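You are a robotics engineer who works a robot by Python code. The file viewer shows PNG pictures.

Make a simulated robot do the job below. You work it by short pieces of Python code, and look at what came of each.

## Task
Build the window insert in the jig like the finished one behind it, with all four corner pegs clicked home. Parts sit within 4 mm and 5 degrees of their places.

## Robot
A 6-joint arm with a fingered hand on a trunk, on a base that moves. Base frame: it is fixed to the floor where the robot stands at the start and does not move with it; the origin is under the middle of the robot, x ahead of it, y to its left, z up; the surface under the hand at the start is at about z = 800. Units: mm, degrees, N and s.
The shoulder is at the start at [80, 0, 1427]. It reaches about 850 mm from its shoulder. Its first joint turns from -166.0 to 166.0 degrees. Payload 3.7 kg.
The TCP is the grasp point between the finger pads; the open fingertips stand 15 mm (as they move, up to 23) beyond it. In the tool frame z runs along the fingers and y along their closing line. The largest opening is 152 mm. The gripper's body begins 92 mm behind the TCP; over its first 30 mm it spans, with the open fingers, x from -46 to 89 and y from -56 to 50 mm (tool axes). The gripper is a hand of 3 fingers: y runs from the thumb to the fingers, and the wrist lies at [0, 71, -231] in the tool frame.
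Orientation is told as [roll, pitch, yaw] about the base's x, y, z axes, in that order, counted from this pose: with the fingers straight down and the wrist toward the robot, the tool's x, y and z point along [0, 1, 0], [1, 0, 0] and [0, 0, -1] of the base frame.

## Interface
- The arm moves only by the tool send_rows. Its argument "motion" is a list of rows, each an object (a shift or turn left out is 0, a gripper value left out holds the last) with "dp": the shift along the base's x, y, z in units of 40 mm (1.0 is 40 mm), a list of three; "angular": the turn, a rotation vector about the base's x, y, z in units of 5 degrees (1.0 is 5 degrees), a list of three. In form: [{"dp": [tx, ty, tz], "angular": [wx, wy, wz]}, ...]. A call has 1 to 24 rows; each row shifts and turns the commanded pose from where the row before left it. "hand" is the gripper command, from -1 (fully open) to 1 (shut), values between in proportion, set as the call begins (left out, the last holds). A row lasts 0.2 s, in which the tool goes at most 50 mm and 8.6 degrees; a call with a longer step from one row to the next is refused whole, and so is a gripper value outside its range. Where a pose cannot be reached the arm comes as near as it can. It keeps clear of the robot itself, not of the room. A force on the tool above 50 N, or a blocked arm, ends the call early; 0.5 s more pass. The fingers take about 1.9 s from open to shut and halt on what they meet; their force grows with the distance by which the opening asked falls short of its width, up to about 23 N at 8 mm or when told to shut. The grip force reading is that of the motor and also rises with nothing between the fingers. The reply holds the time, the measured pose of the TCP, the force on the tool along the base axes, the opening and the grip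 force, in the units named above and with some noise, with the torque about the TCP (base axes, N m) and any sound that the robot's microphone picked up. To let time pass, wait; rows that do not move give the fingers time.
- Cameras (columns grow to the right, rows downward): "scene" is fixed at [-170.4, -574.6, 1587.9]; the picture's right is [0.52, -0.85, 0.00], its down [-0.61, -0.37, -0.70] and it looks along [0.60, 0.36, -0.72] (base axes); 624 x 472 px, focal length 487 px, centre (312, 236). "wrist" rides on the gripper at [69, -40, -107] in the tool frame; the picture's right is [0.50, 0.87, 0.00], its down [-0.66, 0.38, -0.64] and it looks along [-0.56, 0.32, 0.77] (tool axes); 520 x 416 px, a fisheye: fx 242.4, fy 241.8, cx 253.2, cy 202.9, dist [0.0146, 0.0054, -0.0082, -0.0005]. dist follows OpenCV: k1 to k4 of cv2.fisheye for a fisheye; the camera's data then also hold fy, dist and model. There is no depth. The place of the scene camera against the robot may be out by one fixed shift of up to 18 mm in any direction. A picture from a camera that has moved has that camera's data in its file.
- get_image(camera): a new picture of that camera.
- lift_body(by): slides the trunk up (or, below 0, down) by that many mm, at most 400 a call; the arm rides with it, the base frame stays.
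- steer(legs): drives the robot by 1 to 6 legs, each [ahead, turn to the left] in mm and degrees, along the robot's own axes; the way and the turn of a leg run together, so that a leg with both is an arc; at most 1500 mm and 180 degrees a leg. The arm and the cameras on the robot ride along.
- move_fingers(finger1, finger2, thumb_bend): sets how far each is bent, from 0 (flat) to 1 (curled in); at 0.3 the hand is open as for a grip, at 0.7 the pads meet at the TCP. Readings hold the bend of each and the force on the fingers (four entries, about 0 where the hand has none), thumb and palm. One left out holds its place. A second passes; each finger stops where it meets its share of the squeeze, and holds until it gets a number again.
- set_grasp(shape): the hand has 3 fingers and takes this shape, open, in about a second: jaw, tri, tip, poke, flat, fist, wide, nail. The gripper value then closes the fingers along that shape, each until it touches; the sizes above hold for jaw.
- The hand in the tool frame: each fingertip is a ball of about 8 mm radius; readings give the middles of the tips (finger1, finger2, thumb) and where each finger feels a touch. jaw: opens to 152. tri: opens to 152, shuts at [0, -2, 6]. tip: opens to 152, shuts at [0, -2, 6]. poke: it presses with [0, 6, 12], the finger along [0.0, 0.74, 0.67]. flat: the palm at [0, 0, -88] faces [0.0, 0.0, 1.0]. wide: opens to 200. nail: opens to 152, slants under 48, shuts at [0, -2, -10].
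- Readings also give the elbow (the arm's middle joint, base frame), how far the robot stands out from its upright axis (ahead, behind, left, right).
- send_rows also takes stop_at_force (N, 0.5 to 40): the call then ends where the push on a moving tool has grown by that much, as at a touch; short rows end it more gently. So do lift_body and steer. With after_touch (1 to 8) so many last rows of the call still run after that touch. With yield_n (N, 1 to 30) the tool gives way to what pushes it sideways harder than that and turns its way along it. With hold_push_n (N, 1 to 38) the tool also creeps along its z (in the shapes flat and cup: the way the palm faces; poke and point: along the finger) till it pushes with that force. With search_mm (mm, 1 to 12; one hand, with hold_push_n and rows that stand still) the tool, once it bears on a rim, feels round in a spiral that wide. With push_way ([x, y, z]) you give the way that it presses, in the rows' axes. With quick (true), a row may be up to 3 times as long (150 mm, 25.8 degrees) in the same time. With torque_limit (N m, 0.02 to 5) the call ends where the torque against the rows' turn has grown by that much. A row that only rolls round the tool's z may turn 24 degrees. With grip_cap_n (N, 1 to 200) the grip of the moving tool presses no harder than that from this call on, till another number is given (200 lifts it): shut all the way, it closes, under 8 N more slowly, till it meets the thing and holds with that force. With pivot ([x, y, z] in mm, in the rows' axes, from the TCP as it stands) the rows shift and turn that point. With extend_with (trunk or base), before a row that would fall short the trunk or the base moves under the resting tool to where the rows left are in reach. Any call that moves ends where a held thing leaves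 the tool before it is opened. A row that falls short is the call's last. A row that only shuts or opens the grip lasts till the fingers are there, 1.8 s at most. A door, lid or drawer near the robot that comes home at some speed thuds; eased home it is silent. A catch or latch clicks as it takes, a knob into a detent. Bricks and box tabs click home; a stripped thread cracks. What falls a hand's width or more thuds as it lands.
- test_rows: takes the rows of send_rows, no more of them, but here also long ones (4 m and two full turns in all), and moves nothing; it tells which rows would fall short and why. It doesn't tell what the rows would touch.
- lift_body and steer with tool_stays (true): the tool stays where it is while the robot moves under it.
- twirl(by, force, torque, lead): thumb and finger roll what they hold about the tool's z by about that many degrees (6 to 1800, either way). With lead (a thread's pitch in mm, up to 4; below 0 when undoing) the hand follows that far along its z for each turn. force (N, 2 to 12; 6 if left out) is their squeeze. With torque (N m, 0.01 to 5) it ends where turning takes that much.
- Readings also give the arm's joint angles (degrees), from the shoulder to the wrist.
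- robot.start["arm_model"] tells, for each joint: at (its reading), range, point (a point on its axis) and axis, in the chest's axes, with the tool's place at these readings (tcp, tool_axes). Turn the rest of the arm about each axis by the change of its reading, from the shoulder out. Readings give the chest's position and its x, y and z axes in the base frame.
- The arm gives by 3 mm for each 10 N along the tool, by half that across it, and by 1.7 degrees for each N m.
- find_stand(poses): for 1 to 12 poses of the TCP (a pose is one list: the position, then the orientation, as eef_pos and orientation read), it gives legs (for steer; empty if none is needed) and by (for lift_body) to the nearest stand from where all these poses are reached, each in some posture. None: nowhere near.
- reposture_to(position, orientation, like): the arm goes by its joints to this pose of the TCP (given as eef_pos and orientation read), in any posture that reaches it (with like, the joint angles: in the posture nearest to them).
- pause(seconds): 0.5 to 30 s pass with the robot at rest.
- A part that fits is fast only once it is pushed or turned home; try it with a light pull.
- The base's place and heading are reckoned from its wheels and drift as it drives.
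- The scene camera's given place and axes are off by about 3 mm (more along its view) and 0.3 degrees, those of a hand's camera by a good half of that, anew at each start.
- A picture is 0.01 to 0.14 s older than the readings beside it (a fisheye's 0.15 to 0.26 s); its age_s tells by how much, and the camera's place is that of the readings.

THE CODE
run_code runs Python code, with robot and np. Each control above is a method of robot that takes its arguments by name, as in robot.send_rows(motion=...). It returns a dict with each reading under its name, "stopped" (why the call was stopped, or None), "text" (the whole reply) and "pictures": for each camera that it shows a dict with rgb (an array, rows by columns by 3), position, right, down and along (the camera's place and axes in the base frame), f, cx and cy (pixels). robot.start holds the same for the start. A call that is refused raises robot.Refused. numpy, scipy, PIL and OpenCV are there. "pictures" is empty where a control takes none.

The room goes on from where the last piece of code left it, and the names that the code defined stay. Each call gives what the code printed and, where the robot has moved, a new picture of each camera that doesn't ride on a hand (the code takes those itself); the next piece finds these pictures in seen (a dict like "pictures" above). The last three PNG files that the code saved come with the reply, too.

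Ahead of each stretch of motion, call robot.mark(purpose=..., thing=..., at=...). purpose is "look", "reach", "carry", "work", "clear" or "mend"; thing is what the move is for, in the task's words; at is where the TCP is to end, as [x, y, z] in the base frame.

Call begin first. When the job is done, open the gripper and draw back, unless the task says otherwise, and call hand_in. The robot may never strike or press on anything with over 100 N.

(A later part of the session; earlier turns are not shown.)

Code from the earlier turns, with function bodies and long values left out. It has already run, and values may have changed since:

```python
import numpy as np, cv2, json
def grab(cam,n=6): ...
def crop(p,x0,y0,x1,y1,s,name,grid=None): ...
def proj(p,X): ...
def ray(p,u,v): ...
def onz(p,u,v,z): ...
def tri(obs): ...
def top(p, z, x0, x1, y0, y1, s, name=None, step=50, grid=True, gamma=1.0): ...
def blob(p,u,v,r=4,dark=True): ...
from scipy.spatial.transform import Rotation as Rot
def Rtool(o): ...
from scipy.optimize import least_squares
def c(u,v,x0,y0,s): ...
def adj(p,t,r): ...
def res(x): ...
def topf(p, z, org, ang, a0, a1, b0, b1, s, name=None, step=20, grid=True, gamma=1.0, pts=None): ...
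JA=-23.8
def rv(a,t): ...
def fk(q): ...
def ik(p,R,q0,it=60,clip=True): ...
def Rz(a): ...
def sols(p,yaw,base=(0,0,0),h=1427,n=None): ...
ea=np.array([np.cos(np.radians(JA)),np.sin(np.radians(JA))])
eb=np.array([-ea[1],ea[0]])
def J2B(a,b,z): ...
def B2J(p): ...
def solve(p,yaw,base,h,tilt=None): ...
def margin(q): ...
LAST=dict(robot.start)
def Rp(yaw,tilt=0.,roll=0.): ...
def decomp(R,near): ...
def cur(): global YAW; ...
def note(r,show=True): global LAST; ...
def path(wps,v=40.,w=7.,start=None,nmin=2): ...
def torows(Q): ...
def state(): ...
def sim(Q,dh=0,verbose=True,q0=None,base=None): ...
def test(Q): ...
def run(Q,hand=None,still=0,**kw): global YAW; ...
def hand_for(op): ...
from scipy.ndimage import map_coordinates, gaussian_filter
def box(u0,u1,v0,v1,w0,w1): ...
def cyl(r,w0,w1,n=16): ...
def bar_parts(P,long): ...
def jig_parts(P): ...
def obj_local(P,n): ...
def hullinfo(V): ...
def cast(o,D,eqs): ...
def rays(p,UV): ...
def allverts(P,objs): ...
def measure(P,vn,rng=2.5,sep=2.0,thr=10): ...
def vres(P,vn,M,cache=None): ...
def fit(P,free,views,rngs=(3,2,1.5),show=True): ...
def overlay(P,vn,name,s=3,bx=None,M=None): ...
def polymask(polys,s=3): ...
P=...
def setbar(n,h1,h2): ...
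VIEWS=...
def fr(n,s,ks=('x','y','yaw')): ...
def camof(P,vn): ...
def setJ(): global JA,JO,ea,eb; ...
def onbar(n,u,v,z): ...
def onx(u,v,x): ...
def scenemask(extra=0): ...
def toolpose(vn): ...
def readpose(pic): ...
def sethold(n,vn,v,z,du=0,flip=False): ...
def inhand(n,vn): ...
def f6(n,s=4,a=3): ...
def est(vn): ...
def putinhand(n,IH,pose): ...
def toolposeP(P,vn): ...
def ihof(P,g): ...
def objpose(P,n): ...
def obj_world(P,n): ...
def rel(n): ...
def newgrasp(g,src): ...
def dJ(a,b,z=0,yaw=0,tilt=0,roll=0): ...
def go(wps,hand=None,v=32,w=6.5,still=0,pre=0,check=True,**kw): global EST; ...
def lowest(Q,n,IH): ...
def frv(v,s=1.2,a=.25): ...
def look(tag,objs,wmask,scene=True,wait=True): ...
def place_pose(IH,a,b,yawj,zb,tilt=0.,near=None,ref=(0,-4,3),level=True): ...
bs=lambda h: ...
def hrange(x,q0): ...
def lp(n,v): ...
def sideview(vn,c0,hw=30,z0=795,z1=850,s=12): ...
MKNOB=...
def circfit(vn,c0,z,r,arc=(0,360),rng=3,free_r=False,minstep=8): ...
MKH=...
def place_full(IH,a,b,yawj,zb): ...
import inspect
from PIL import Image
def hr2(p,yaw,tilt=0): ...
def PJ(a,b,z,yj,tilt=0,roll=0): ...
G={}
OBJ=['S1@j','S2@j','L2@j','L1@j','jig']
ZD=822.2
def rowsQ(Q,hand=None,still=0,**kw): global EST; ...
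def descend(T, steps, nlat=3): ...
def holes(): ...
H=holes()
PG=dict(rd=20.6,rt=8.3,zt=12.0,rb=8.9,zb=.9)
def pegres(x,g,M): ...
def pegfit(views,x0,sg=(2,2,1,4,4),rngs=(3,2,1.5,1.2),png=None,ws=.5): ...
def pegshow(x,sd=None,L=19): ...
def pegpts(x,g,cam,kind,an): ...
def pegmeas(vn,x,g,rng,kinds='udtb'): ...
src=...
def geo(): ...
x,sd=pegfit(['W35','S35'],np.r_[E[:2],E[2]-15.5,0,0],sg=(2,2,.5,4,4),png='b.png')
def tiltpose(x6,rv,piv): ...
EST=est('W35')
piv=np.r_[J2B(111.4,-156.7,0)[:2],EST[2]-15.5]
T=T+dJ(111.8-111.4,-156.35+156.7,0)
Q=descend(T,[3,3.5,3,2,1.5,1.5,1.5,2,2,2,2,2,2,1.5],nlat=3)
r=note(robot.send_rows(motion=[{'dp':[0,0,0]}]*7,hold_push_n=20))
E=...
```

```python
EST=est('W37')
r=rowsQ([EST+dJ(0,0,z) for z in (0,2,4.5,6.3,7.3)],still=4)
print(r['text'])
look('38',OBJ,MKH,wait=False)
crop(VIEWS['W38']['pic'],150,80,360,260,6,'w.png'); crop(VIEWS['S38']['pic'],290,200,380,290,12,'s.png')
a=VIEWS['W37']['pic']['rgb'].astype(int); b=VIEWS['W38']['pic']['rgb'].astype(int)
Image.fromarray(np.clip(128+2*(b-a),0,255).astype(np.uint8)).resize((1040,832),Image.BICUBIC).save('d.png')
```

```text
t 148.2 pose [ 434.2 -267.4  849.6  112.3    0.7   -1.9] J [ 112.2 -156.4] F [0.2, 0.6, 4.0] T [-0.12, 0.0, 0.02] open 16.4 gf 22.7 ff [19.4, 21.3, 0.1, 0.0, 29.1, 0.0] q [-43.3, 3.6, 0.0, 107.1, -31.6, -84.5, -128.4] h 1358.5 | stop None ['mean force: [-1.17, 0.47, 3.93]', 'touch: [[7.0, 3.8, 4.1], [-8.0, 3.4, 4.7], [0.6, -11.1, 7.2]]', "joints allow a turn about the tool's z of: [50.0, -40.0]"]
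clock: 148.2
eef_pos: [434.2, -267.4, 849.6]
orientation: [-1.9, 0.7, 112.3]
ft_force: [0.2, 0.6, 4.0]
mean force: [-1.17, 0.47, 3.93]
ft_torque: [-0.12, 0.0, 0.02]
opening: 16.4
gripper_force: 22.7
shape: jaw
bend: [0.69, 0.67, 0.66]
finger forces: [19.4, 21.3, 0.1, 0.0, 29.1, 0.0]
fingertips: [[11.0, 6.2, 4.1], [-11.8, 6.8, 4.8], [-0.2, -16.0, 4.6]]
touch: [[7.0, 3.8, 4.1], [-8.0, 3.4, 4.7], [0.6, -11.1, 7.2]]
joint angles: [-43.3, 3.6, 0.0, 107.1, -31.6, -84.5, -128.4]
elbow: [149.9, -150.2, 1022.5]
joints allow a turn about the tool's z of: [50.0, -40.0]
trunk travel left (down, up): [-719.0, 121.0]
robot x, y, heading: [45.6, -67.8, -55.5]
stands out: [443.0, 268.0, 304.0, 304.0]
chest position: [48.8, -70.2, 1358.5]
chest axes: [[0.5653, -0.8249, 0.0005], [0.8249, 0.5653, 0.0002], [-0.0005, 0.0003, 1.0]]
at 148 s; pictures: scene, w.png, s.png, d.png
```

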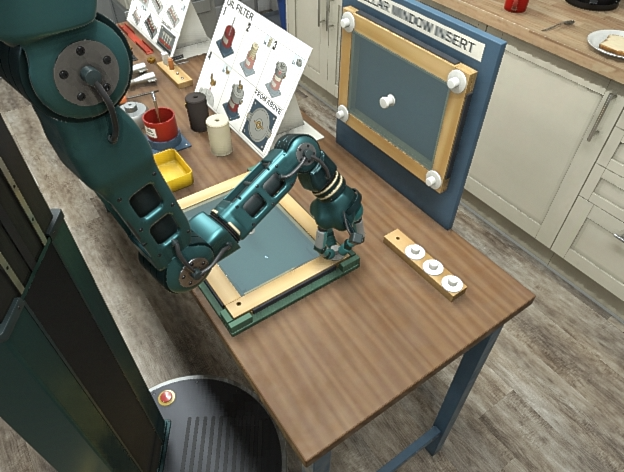

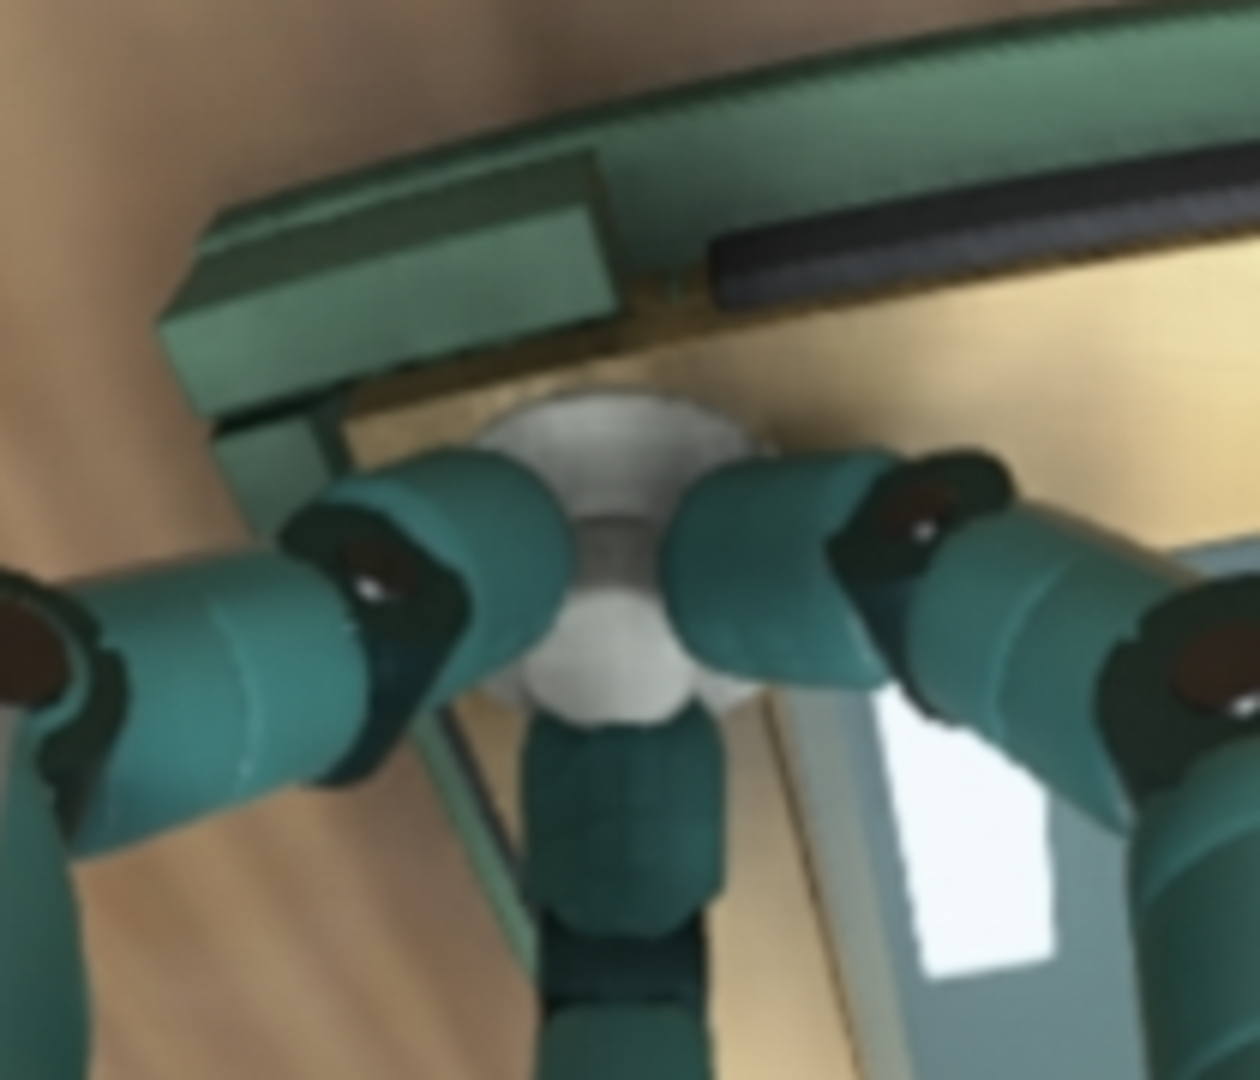

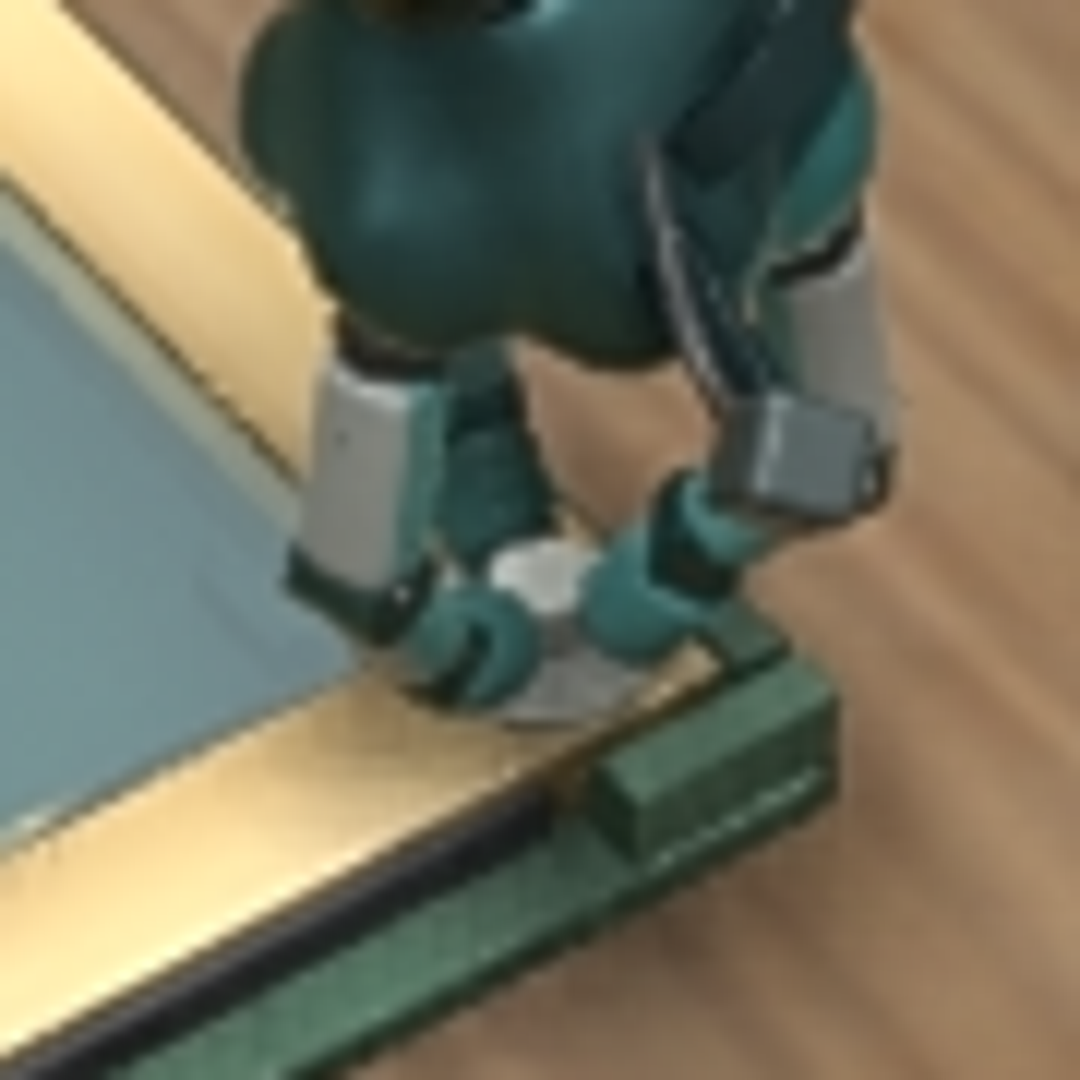

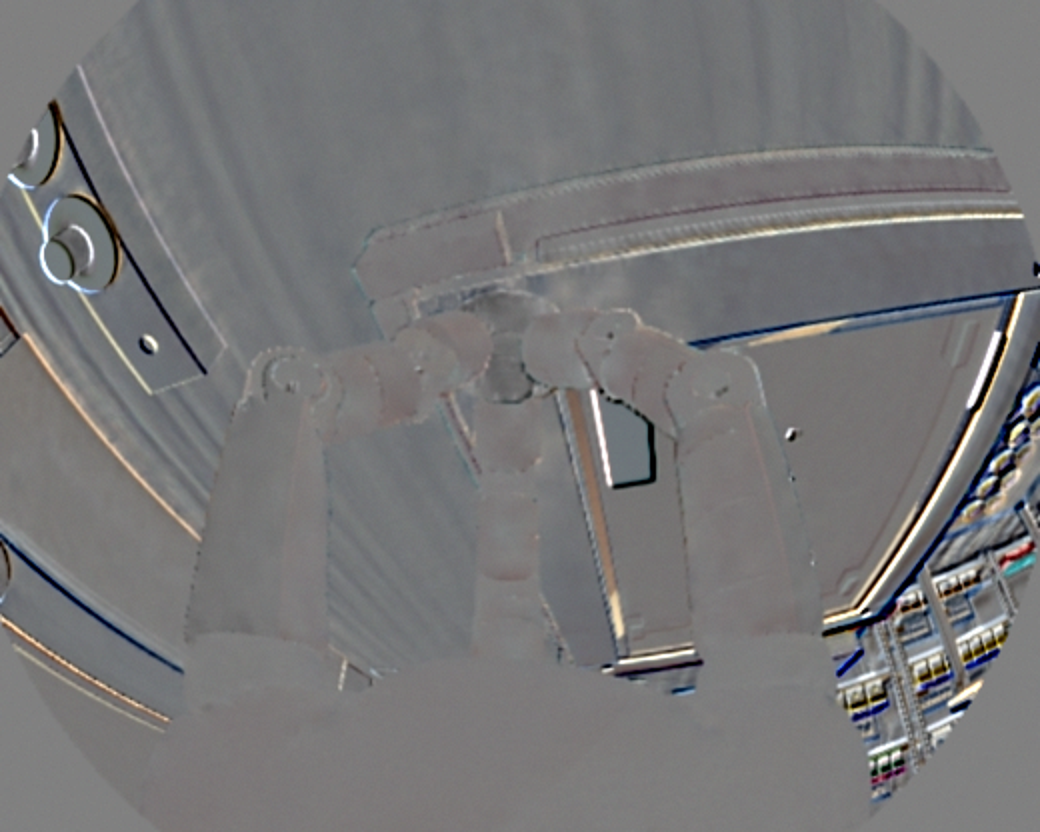

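```python
r=rowsQ([EST+dJ(0,0,z) for z in (0,1.5,3.2,4.3)],still=4)
look('39',OBJ,MKH,wait=False)
crop(VIEWS['W39']['pic'],150,80,360,260,6,'w.png'); crop(VIEWS['S39']['pic'],290,200,380,290,12,'s.png')
a=VIEWS['S38']['pic']['rgb'].astype(int); b=VIEWS['S39']['pic']['rgb'].astype(int)
Image.fromarray(np.clip(128+2*(b-a),0,255).astype(np.uint8)).crop((140,140,400,350)).resize((1040,840),Image.BICUBIC).save('d.png')
```

```text
t 149.7 pose [ 433.9 -266.7  850.9  112.3    0.5   -1.6] J [ 111.7 -155.9] F [-3.0, -1.1, -2.5] T [-0.06, 0.03, 0.02] open 16.2 gf 23.3 ff [18.1, 19.4, 0.1, 0.0, 22.2, 0.0] q [-43.4, 3.7, 0.0, 107.3, -31.7, -85.0, -128.5] h 1357.6 | stop None ['mean force: [-2.02, -0.85, -3.33]', 'touch: [[6.6, 4.5, 4.5], [-9.1, 4.0, 5.2], [0.3, -9.4, 6.1]]', "joints allow a turn about the tool's z of: [50.0, -40.0]"]
at 150 s; pictures: scene, w.png, s.png, d.png
```

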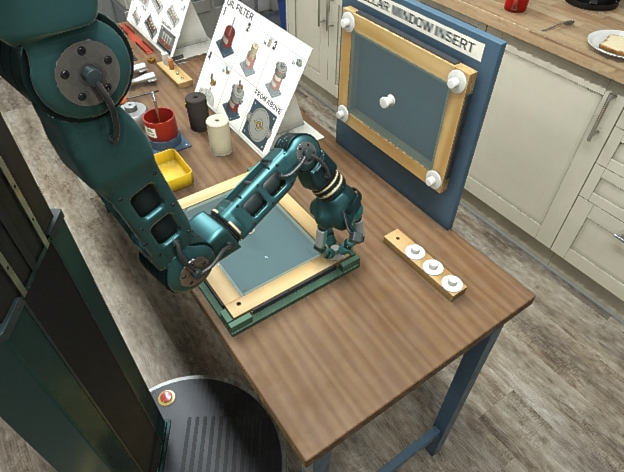

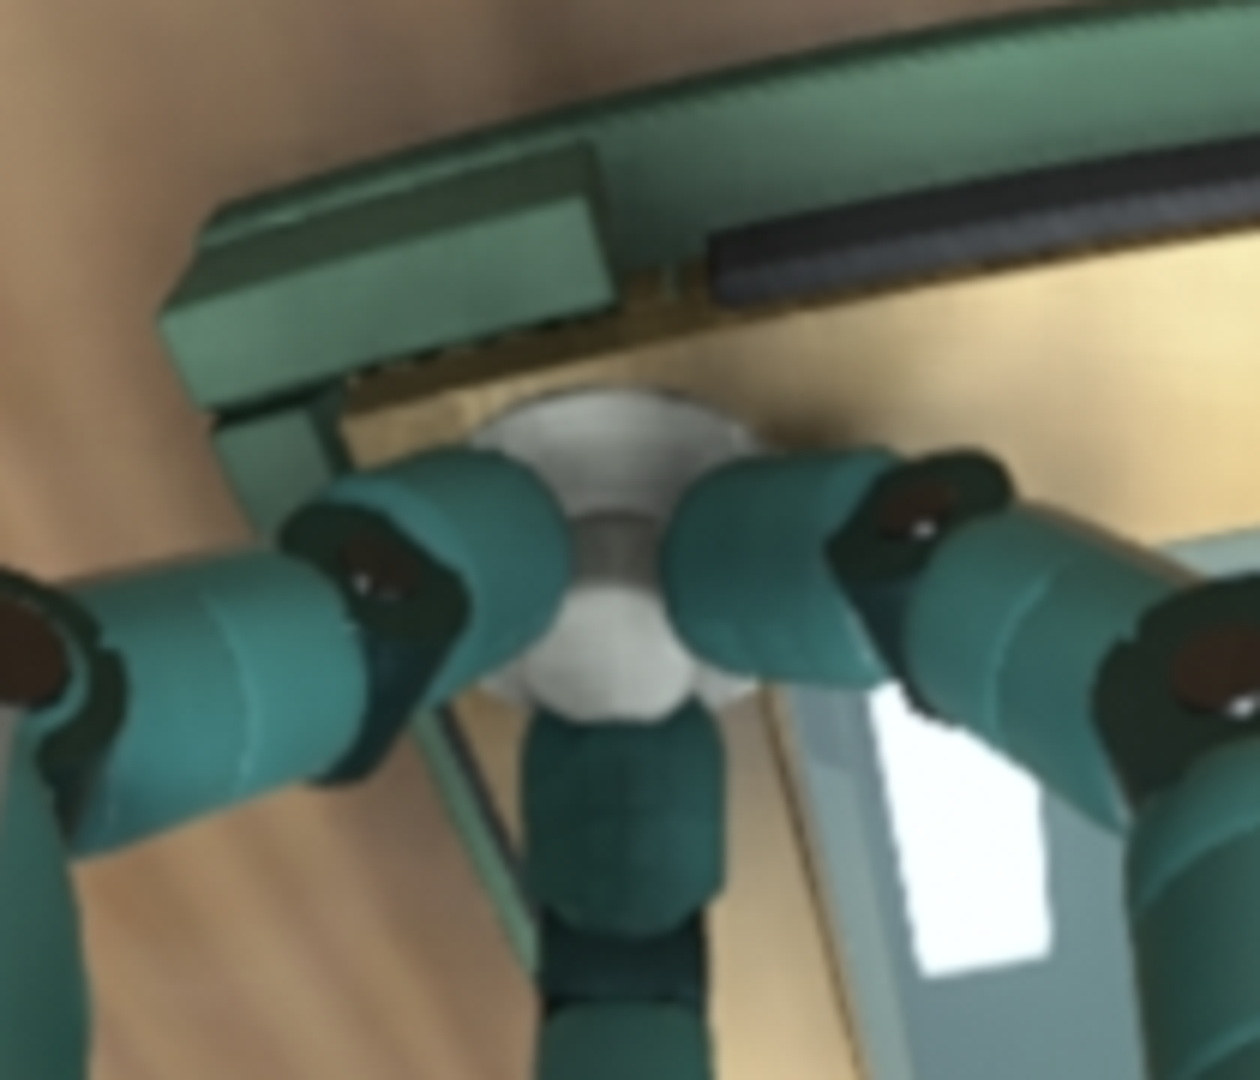

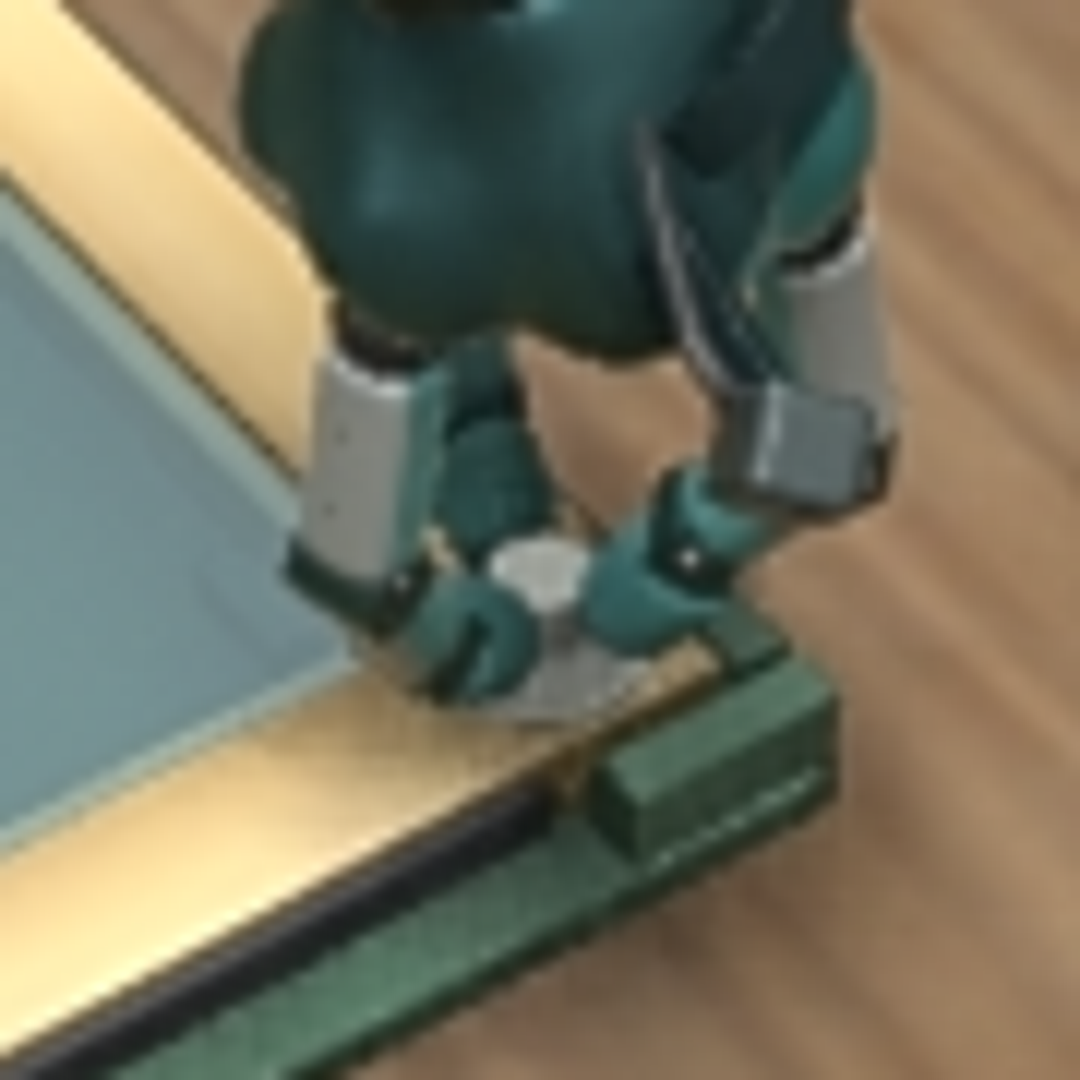

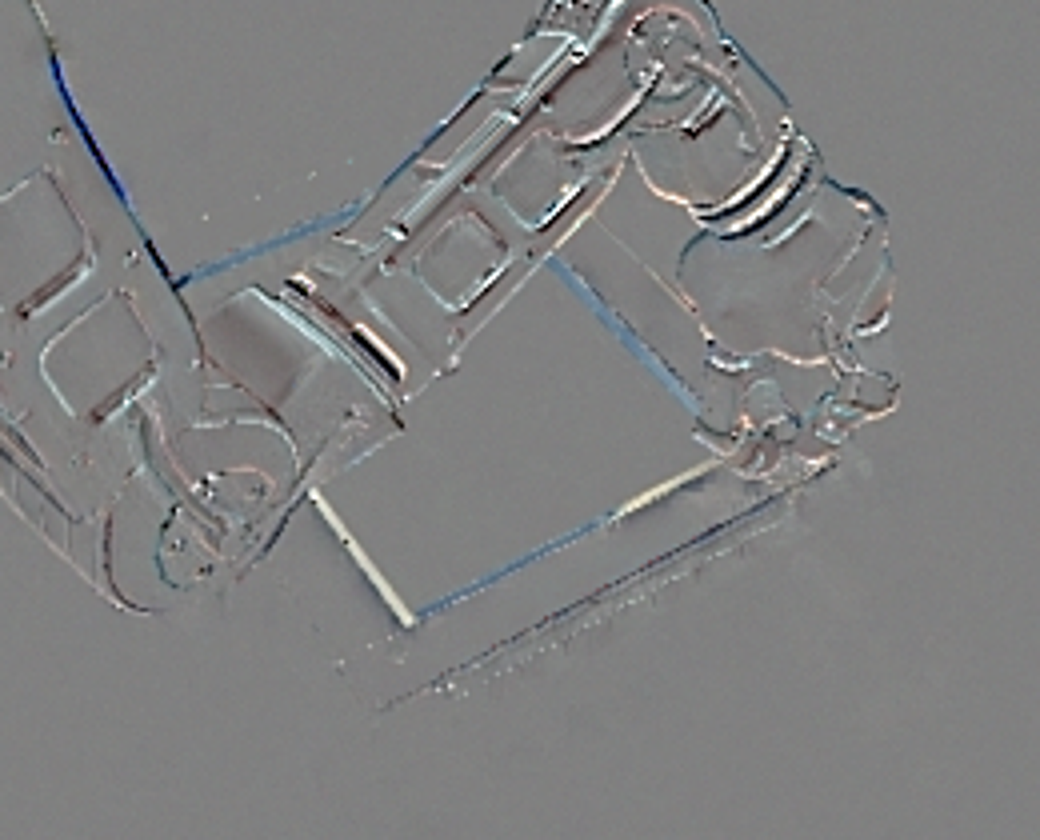

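```python
robot.mark(purpose='clear',thing='first corner peg',at=(cur()[:3]+[0,0,30]).round(1).tolist())
r=rowsQ([EST,EST+dJ(0,0,-1.0),EST+dJ(0,0,-1.8)],still=1)
r=note(robot.send_rows(motion=[{'dp':[0,0,0]}]*2,hand=hand_for(25)))
EST=cur()
T=np.r_[G['G2'],862,JA+135,0,0]
robot.mark(purpose='reach',thing='second corner peg',at=np.r_[G['G2'],838].round(1).tolist())
r=go([EST+dJ(0,0,14),EST+dJ(25,-14,30),PJ(240,-231,876,135),T],v=26,still=3)
look('40',OBJ,MKNOB|MKH,wait=False)
Image.fromarray(VIEWS['W40']['pic']['rgb']).resize((1560,1248),Image.LANCZOS).save('w.png'); crop(VIEWS['S40']['pic'],290,190,480,310,6,'s.png')
```

```text
t 150.4 pose [ 434.  -266.9  850.5  112.3    0.5   -1.7] J [ 111.8 -156. ] F [-2.0, 1.3, -2.3] T [-0.03, 0.01, 0.0] open 16.2 gf 23.0 ff [18.5, 20.1, 0.0, 0.0, 22.3, 0.1] q [-43.3, 3.7, 0.0, 107.2, -31.6, -84.8, -128.5] h 1358.3 | stop None ['touch: [[6.2, 4.4, 4.1], [-8.1, 3.6, 4.6], [-0.1, -9.6, 6.8]]', "joints allow a turn about the tool's z of: [50.0, -40.0]"]
t 151.9 pose [ 434.2 -266.9  850.3  112.2    0.5   -1.8] J [ 112. -156.] F [0.3, 0.0, 0.7] T [0.03, 0.02, 0.0] open 24.2 gf 0.1 ff [0.8, 0.0, 0.1, 0.0, 0.0, 0.0] q [-43.3, 3.7, 0.0, 107.3, -31.6, -84.8, -128.5] h 1358.3 | stop None ['mean force: [-1.08, 0.27, -0.16]', 'touch: [[16.3, 6.1, 15.0], -, -]', "joints allow a turn about the tool's z of: [50.0, -40.0]"]
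t 154.7 pose [ 535.6 -402.7  862.   112.3    0.2   -0.3] J [ 258.1 -241.9] F [0.5, 0.3, -0.9] T [-0.01, -0.03, 0.0] open 23.5 gf 0.0 ff [0.0, 0.0, 0.1, 0.0, 0.1, 0.0] q [-29.6, 29.2, 0.0, 71.7, -26.8, -70.7, -136.1] h 1358.3 | stop None ['mean force: [0.08, 0.06, -0.08]', "joints allow a turn about the tool's z of: [70.0, -30.0]"]
at 155 s; pictures: scene, w.png, s.png
```

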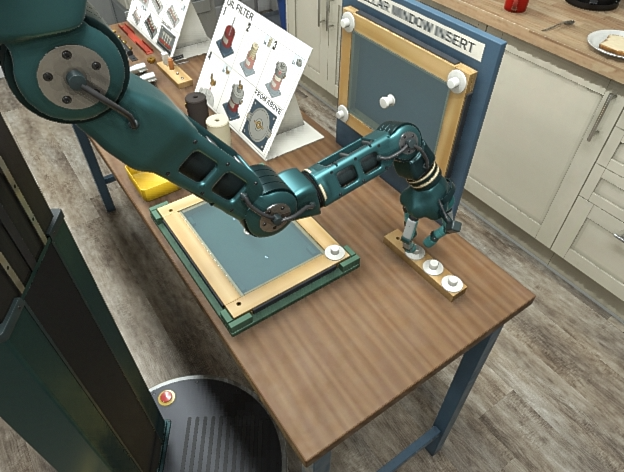

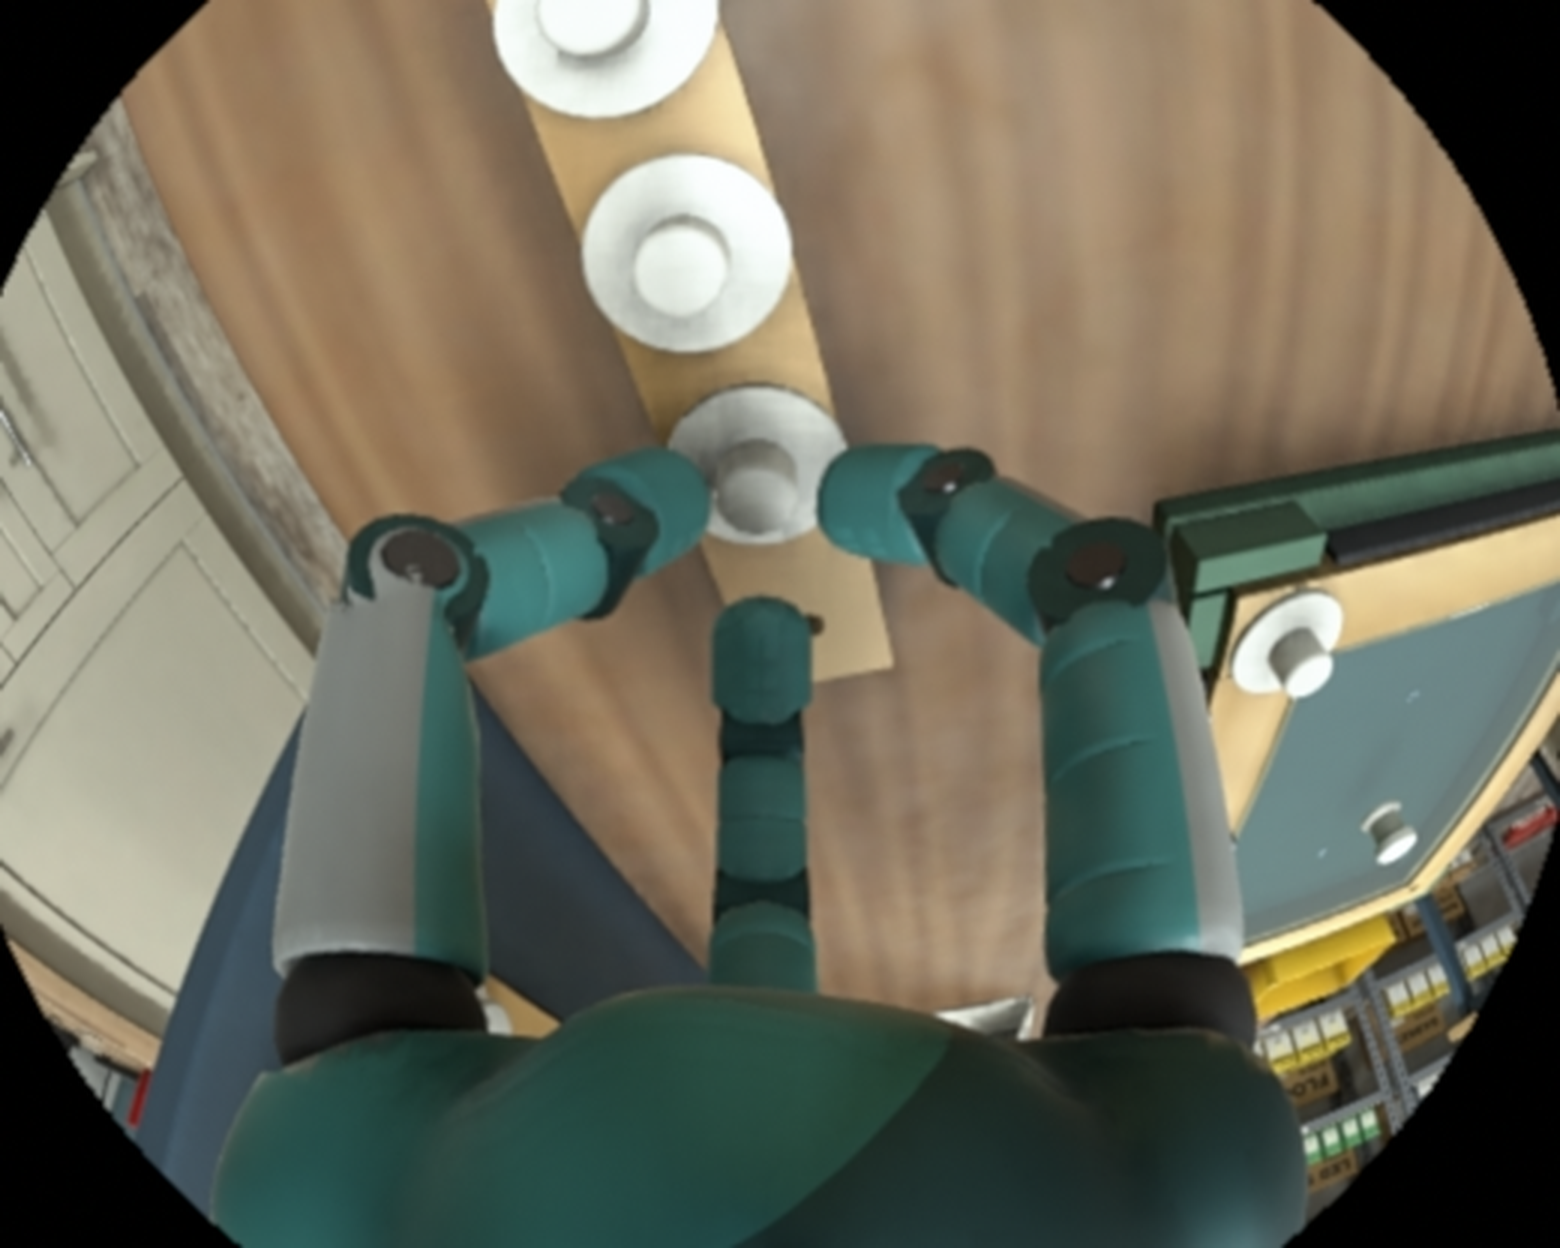

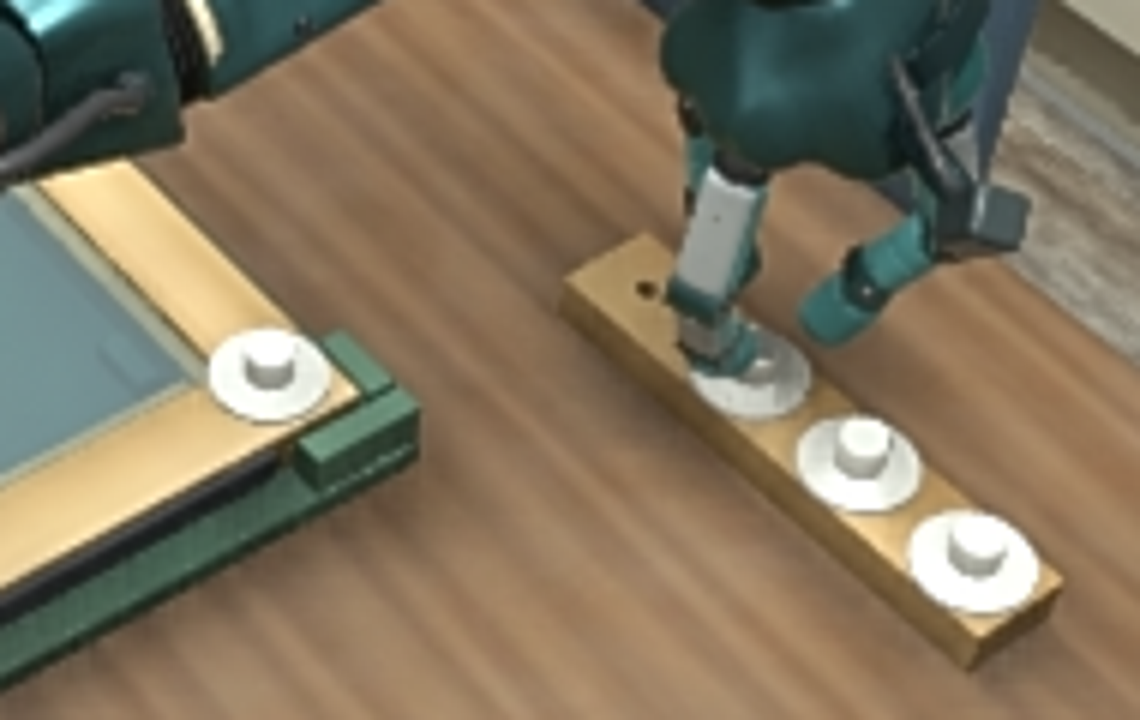

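```python
print(LAST['fingertips'])
def locate(vn,names):
    Ms=fit(P,frv(vn,1.5,.3),[vn],rngs=(3,2,1.5,1.2)); E=est(vn); print('tool',E.round(2),B2J(E[:3]).round(2),'read',cur().round(1))
    o={}
    for n in names:
        x,sd=pegfit([vn],np.r_[G[n],ZD,0,0],sg=(2,2,.15,.3,.3),png='a.png' if n==names[0] else None); print(n,end=' '); pegshow(x); o[n]=x
        x,sd=pegfit([vn],np.r_[G[n],ZD,0,0],sg=(2,2,1.5,.3,.3)); print('   free z',end=' '); pegshow(x)
    return E,o
E,o=locate('W40',['G2','G3','G4'])
x,sd=pegfit(['W40','S40'],np.r_[J2B(112,-156.3,833),0,0],sg=(2,2,1.5,2,2),png='b.png'); pegshow(x,sd)
```

```text
[[18.4, 10.0, 5.6], [-18.0, 9.3, 6.0], [-0.4, -20.3, 6.1]]
{'W40': (243, 0, 0.13)}
W40.x=0.16(0.89), W40.y=-0.54(0.69), W40.z=-0.44(0.86), W40.rx=0.13(0.10), W40.ry=0.11(0.16), W40.rz=-0.13(0.13)
tool [ 535.5  -401.8   860.63  112.24   -0.06   -0.28] [ 257.63 -241.12] read [ 535.6 -402.7  862.   112.3    0.2   -0.3]
G2 disc J [ 257.86 -241.86] z 822.22 tilt [-0.6  0.3] tip J [ 257.84 -242.07] sd None
   free z disc J [ 257.81 -242.08] z 822.72 tilt [-0.6  0.3] tip J [ 257.79 -242.31] sd None
G3 disc J [ 258.53 -293.44] z 822.16 tilt [-0.3 -0.3] tip J [ 258.65 -293.5 ] sd None
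   free z disc J [ 258.55 -293.44] z 822.09 tilt [-0.3 -0.3] tip J [ 258.67 -293.49] sd None
G4 disc J [ 259.06 -345.06] z 822.10 tilt [-0.5 -0.1] tip J [ 259.14 -345.2 ] sd None
   free z disc J [ 259.22 -345.08] z 821.38 tilt [-0.4 -0.2] tip J [ 259.34 -345.17] sd None
disc J [ 112.44 -156.16] z 834.29 tilt [-1.2 -0.3] tip J [ 112.7  -156.48] sd [0.07 0.19 0.13 0.2  0.21]
at 155 s; pictures: a.png, b.png
```

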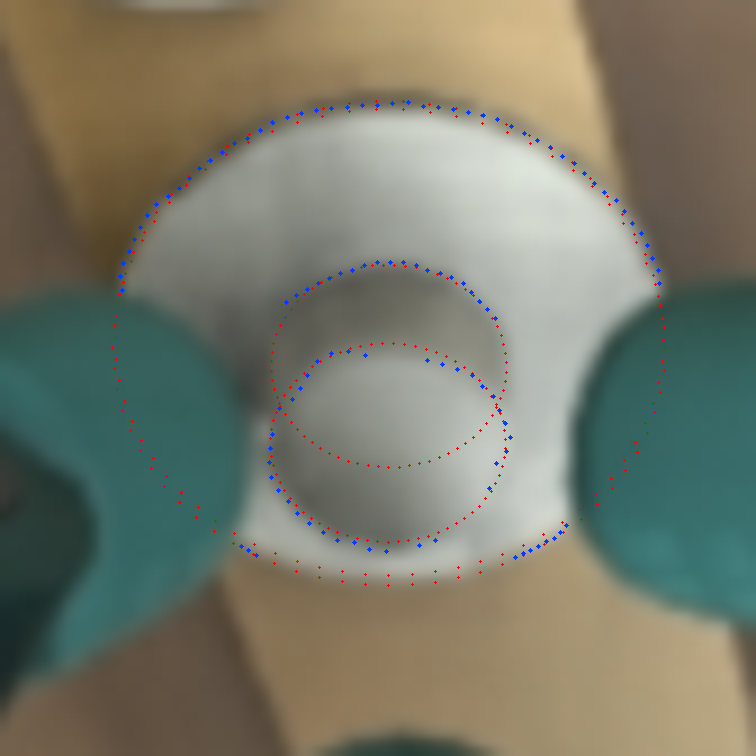

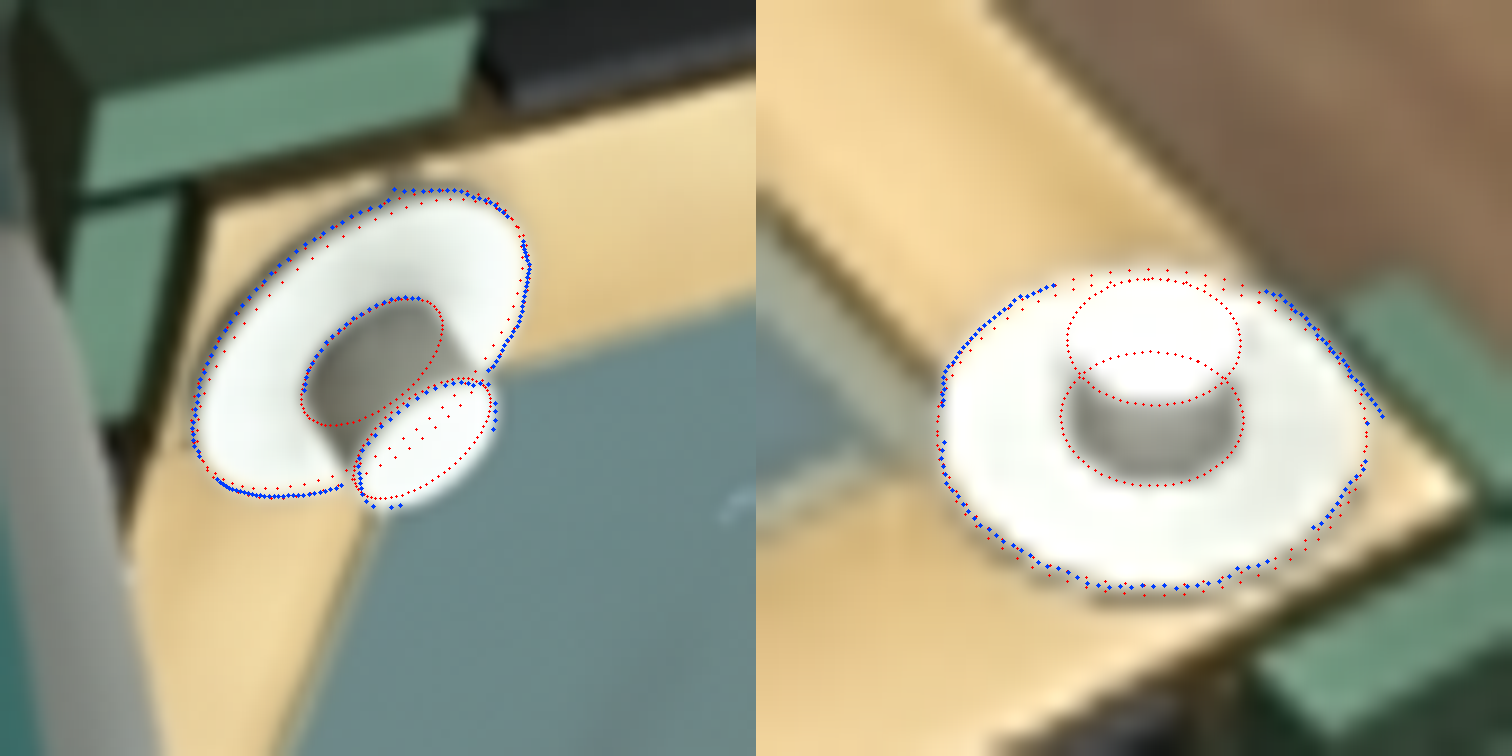

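```python
def uJ(deg): return np.cos(np.radians(deg))*ea+np.sin(np.radians(deg))*eb
def take(x,E,yj,zread,tag,name):
    global EST
    EST=E.copy(); T=np.r_[x[:2]+1.0*uJ(yj+210)[:2],E[2]-(zread-838.0),JA+yj,0,0]
    Q=descend(T,[3.5,5,5,3.5,2,1.5,1.2,1,.8,.5])
    r=rowsQ(Q,hand=hand_for(21.8),still=2,stop_at_force=2.5); print(r['fingertips'],r.get('touch'))
    tc=r.get('touch') or [None]*3
    if any(t is not None and t[2]<11 for t in tc) and r['eef_pos'][2]>840: print('on the knob top'); return False
    r=note(robot.send_rows(motion=[{'dp':[0,0,0]}]*3,hand=hand_for(8))); print(r['fingertips'],r.get('touch'))
    look(tag,OBJ,MKH,wait=False); crop(VIEWS['W'+tag]['pic'],150,100,360,280,6,'w.png')
    return True
G['G2']=o['G2'][:2]; G['G3']=o['G3'][:2]; G['G4']=o['G4'][:2]
take(o['G2'],E,135,861.8,'41','second corner peg')
```

```text
t 157.5 pose [ 536.5 -405.2  839.7  112.3    0.1    0.2] J [ 259.9 -243.9] F [0.2, 0.5, 0.7] T [0.01, 0.0, -0.01] open 22.1 gf 0.1 ff [0.4, 0.0, 0.0, 0.1, 0.0, 0.1] q [-29.6, 29.9, 0.0, 65.6, -28.1, -66.2, -133.6] h 1358.3 | stop stopped in row 11: the force on the tool changed by as much as was asked; the commanded pose now lies on the row's line, as far along as the tool got ['touch: [[13.7, 11.6, 16.1], -, -]', "joints allow a turn about the tool's z of: [60.0, -30.0]", "stopped in row 11: the force on the tool changed by as much as was asked; the commanded pose now lies on the row's line, as far along as the tool got"]
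[[16.9, 10.9, 5.7], [-17.0, 10.3, 4.7], [-0.6, -18.1, 6.4]] [[13.7, 11.6, 16.1], None, None]
t 158.9 pose [ 536.5 -405.2  839.4  112.3    0.1    0.2] J [ 259.9 -243.9] F [0.4, 0.4, 0.2] T [0.03, 0.02, -0.04] open 16.3 gf 22.5 ff [19.7, 20.1, 0.0, 0.0, 18.0, 0.0] q [-29.6, 29.8, 0.0, 65.6, -28.1, -66.1, -133.6] h 1358.3 | stop None ['mean force: [-0.28, 0.38, 0.57]', 'touch: [[8.4, 4.5, 6.4], [-9.9, 4.8, 5.7], [-0.3, -8.7, 5.1]]', "joints allow a turn about the tool's z of: [60.0, -30.0]"]
[[12.3, 6.3, 5.4], [-12.6, 7.8, 4.6], [-0.6, -13.9, 4.7]] [[8.4, 4.5, 6.4], [-9.9, 4.8, 5.7], [-0.3, -8.7, 5.1]]
at 159 s; pictures: scene, w.png
```

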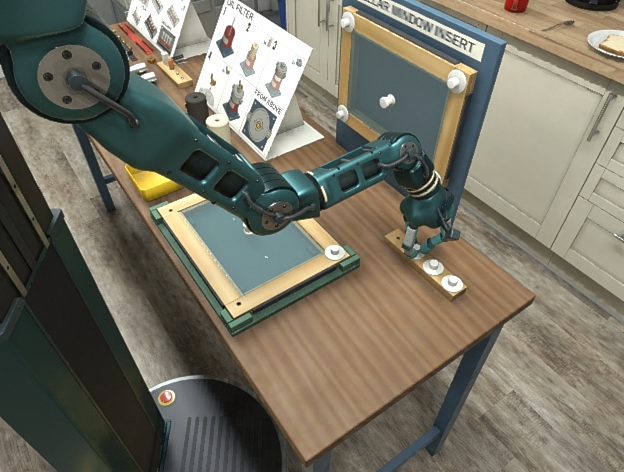

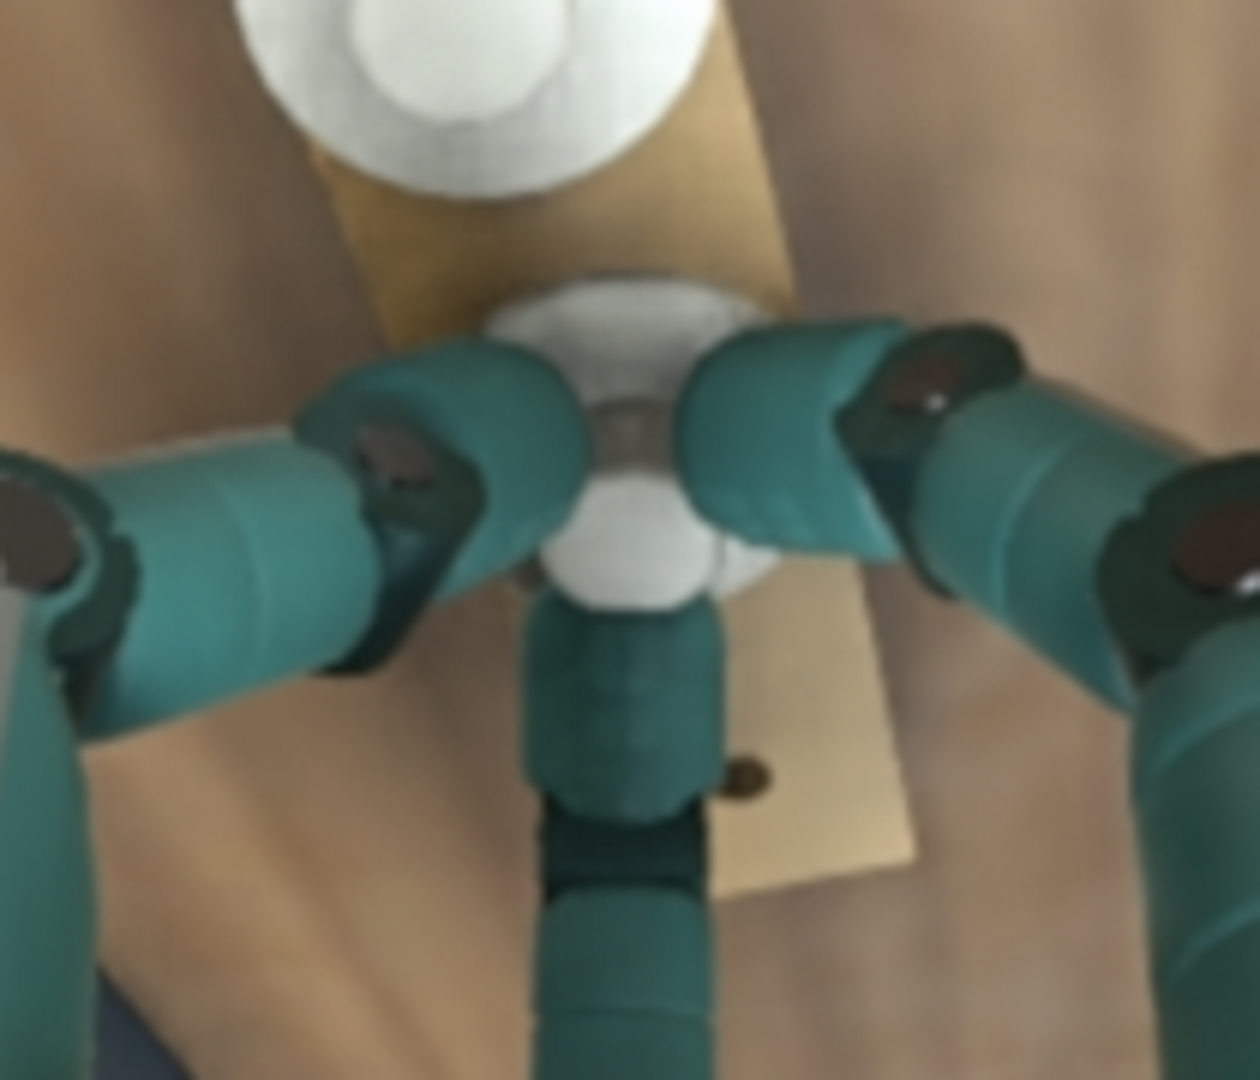

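```python
EST=cur()
T=PJ(*H['FLS'][:2],874,135); T[:2]+=1.2*uJ(345)[:2]
Q=path([EST+dJ(0,0,24),EST+dJ(-8,14,44),PJ(180,-20,897,135),PJ(118,140,888,135),T],start=EST,v=34); print(len(Q)); sim(Q[::3])
robot.mark(purpose='carry',thing='second corner peg',at=(T[:3]+[0,0,-20]).round(1).tolist())
r=rowsQ([EST+dJ(0,0,z) for z in (0,2,6,13,21)],stop_at_force=10)
if r['stopped'] is None:
    r=go([EST+dJ(-6,10,20),PJ(180,-20,897,135),PJ(119,140,888,135),T],v=34,still=3)
    print(r['fingertips'],r.get('touch'))
look('42',OBJ,MKH,wait=False)
Image.fromarray(VIEWS['W42']['pic']['rgb']).resize((1560,1248),Image.LANCZOS).save('w.png'); crop(VIEWS['S42']['pic'],170,90,330,230,7,'s.png')
```

```text
17
[ 536 -405  839  112    0    0] [ -29   30   66  -28  -66 -134] e0.0 m38.2 [ 273 -223 1079]
[ 535 -374  886  112    0    0] [ -33   28   80  -28  -78 -136] e0.0 m35.6 [ 268 -208 1072]
[ 542 -274  895  112    0    0] [ -46   24   88  -33  -88 -128] e0.0 m26.9 [ 263 -165 1061]
[ 549 -174  897  112    0    0] [ -59   25   87  -38  -95 -118] e0.0 m19.5 [ 267 -124 1062]
[552 -74 895 112   0   0] [ -72   28   81  -41 -101 -107] e0.0 m14.1 [ 277  -81 1073]
[555  13 882 112   0   0] [ -82   34   67  -41 -101  -94] e0.0 m13.8 [ 292  -38 1096]
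t 160.4 pose [ 536.2 -403.6  860.3  112.3    0.1    0.2] J [ 259.  -242.5] F [-0.1, 0.2, -0.1] T [0.0, 0.01, -0.03] open 16.2 gf 22.5 ff [20.2, 20.6, 0.0, 0.0, 18.1, 0.0] q [-29.7, 29.7, 0.0, 70.4, -27.3, -70.3, -135.9] h 1358.3 | stop None ['touch: [[7.6, 5.1, 5.6], [-8.9, 5.6, 6.2], [0.0, -8.0, 4.8]]', "joints allow a turn about the tool's z of: [70.0, -30.0]"]
t 164.7 pose [555.9  20.2 874.2 112.3   0.1   0.2] J [113.1 155.9] F [-0.8, 0.3, -1.5] T [-0.01, 0.02, 0.0] open 16.2 gf 23.2 ff [20.1, 21.2, 0.0, 0.0, 17.8, 0.1] q [-82.7, 35.4, 0.0, 63.3, -40.7, -99.8, -92.1] h 1358.3 | stop None ['mean force: [0.05, 0.12, -0.15]', 'touch: [[7.7, 5.5, 4.3], [-9.1, 5.0, 4.9], [0.6, -8.0, 5.0]]', "joints allow a turn about the tool's z of: [60.0, -80.0]"]
[[12.3, 6.3, 5.4], [-12.6, 7.8, 4.6], [-0.6, -13.9, 4.7]] [[7.7, 5.5, 4.3], [-9.1, 5.0, 4.9], [0.6, -8.0, 5.0]]
at 165 s; pictures: scene, w.png, s.png
```

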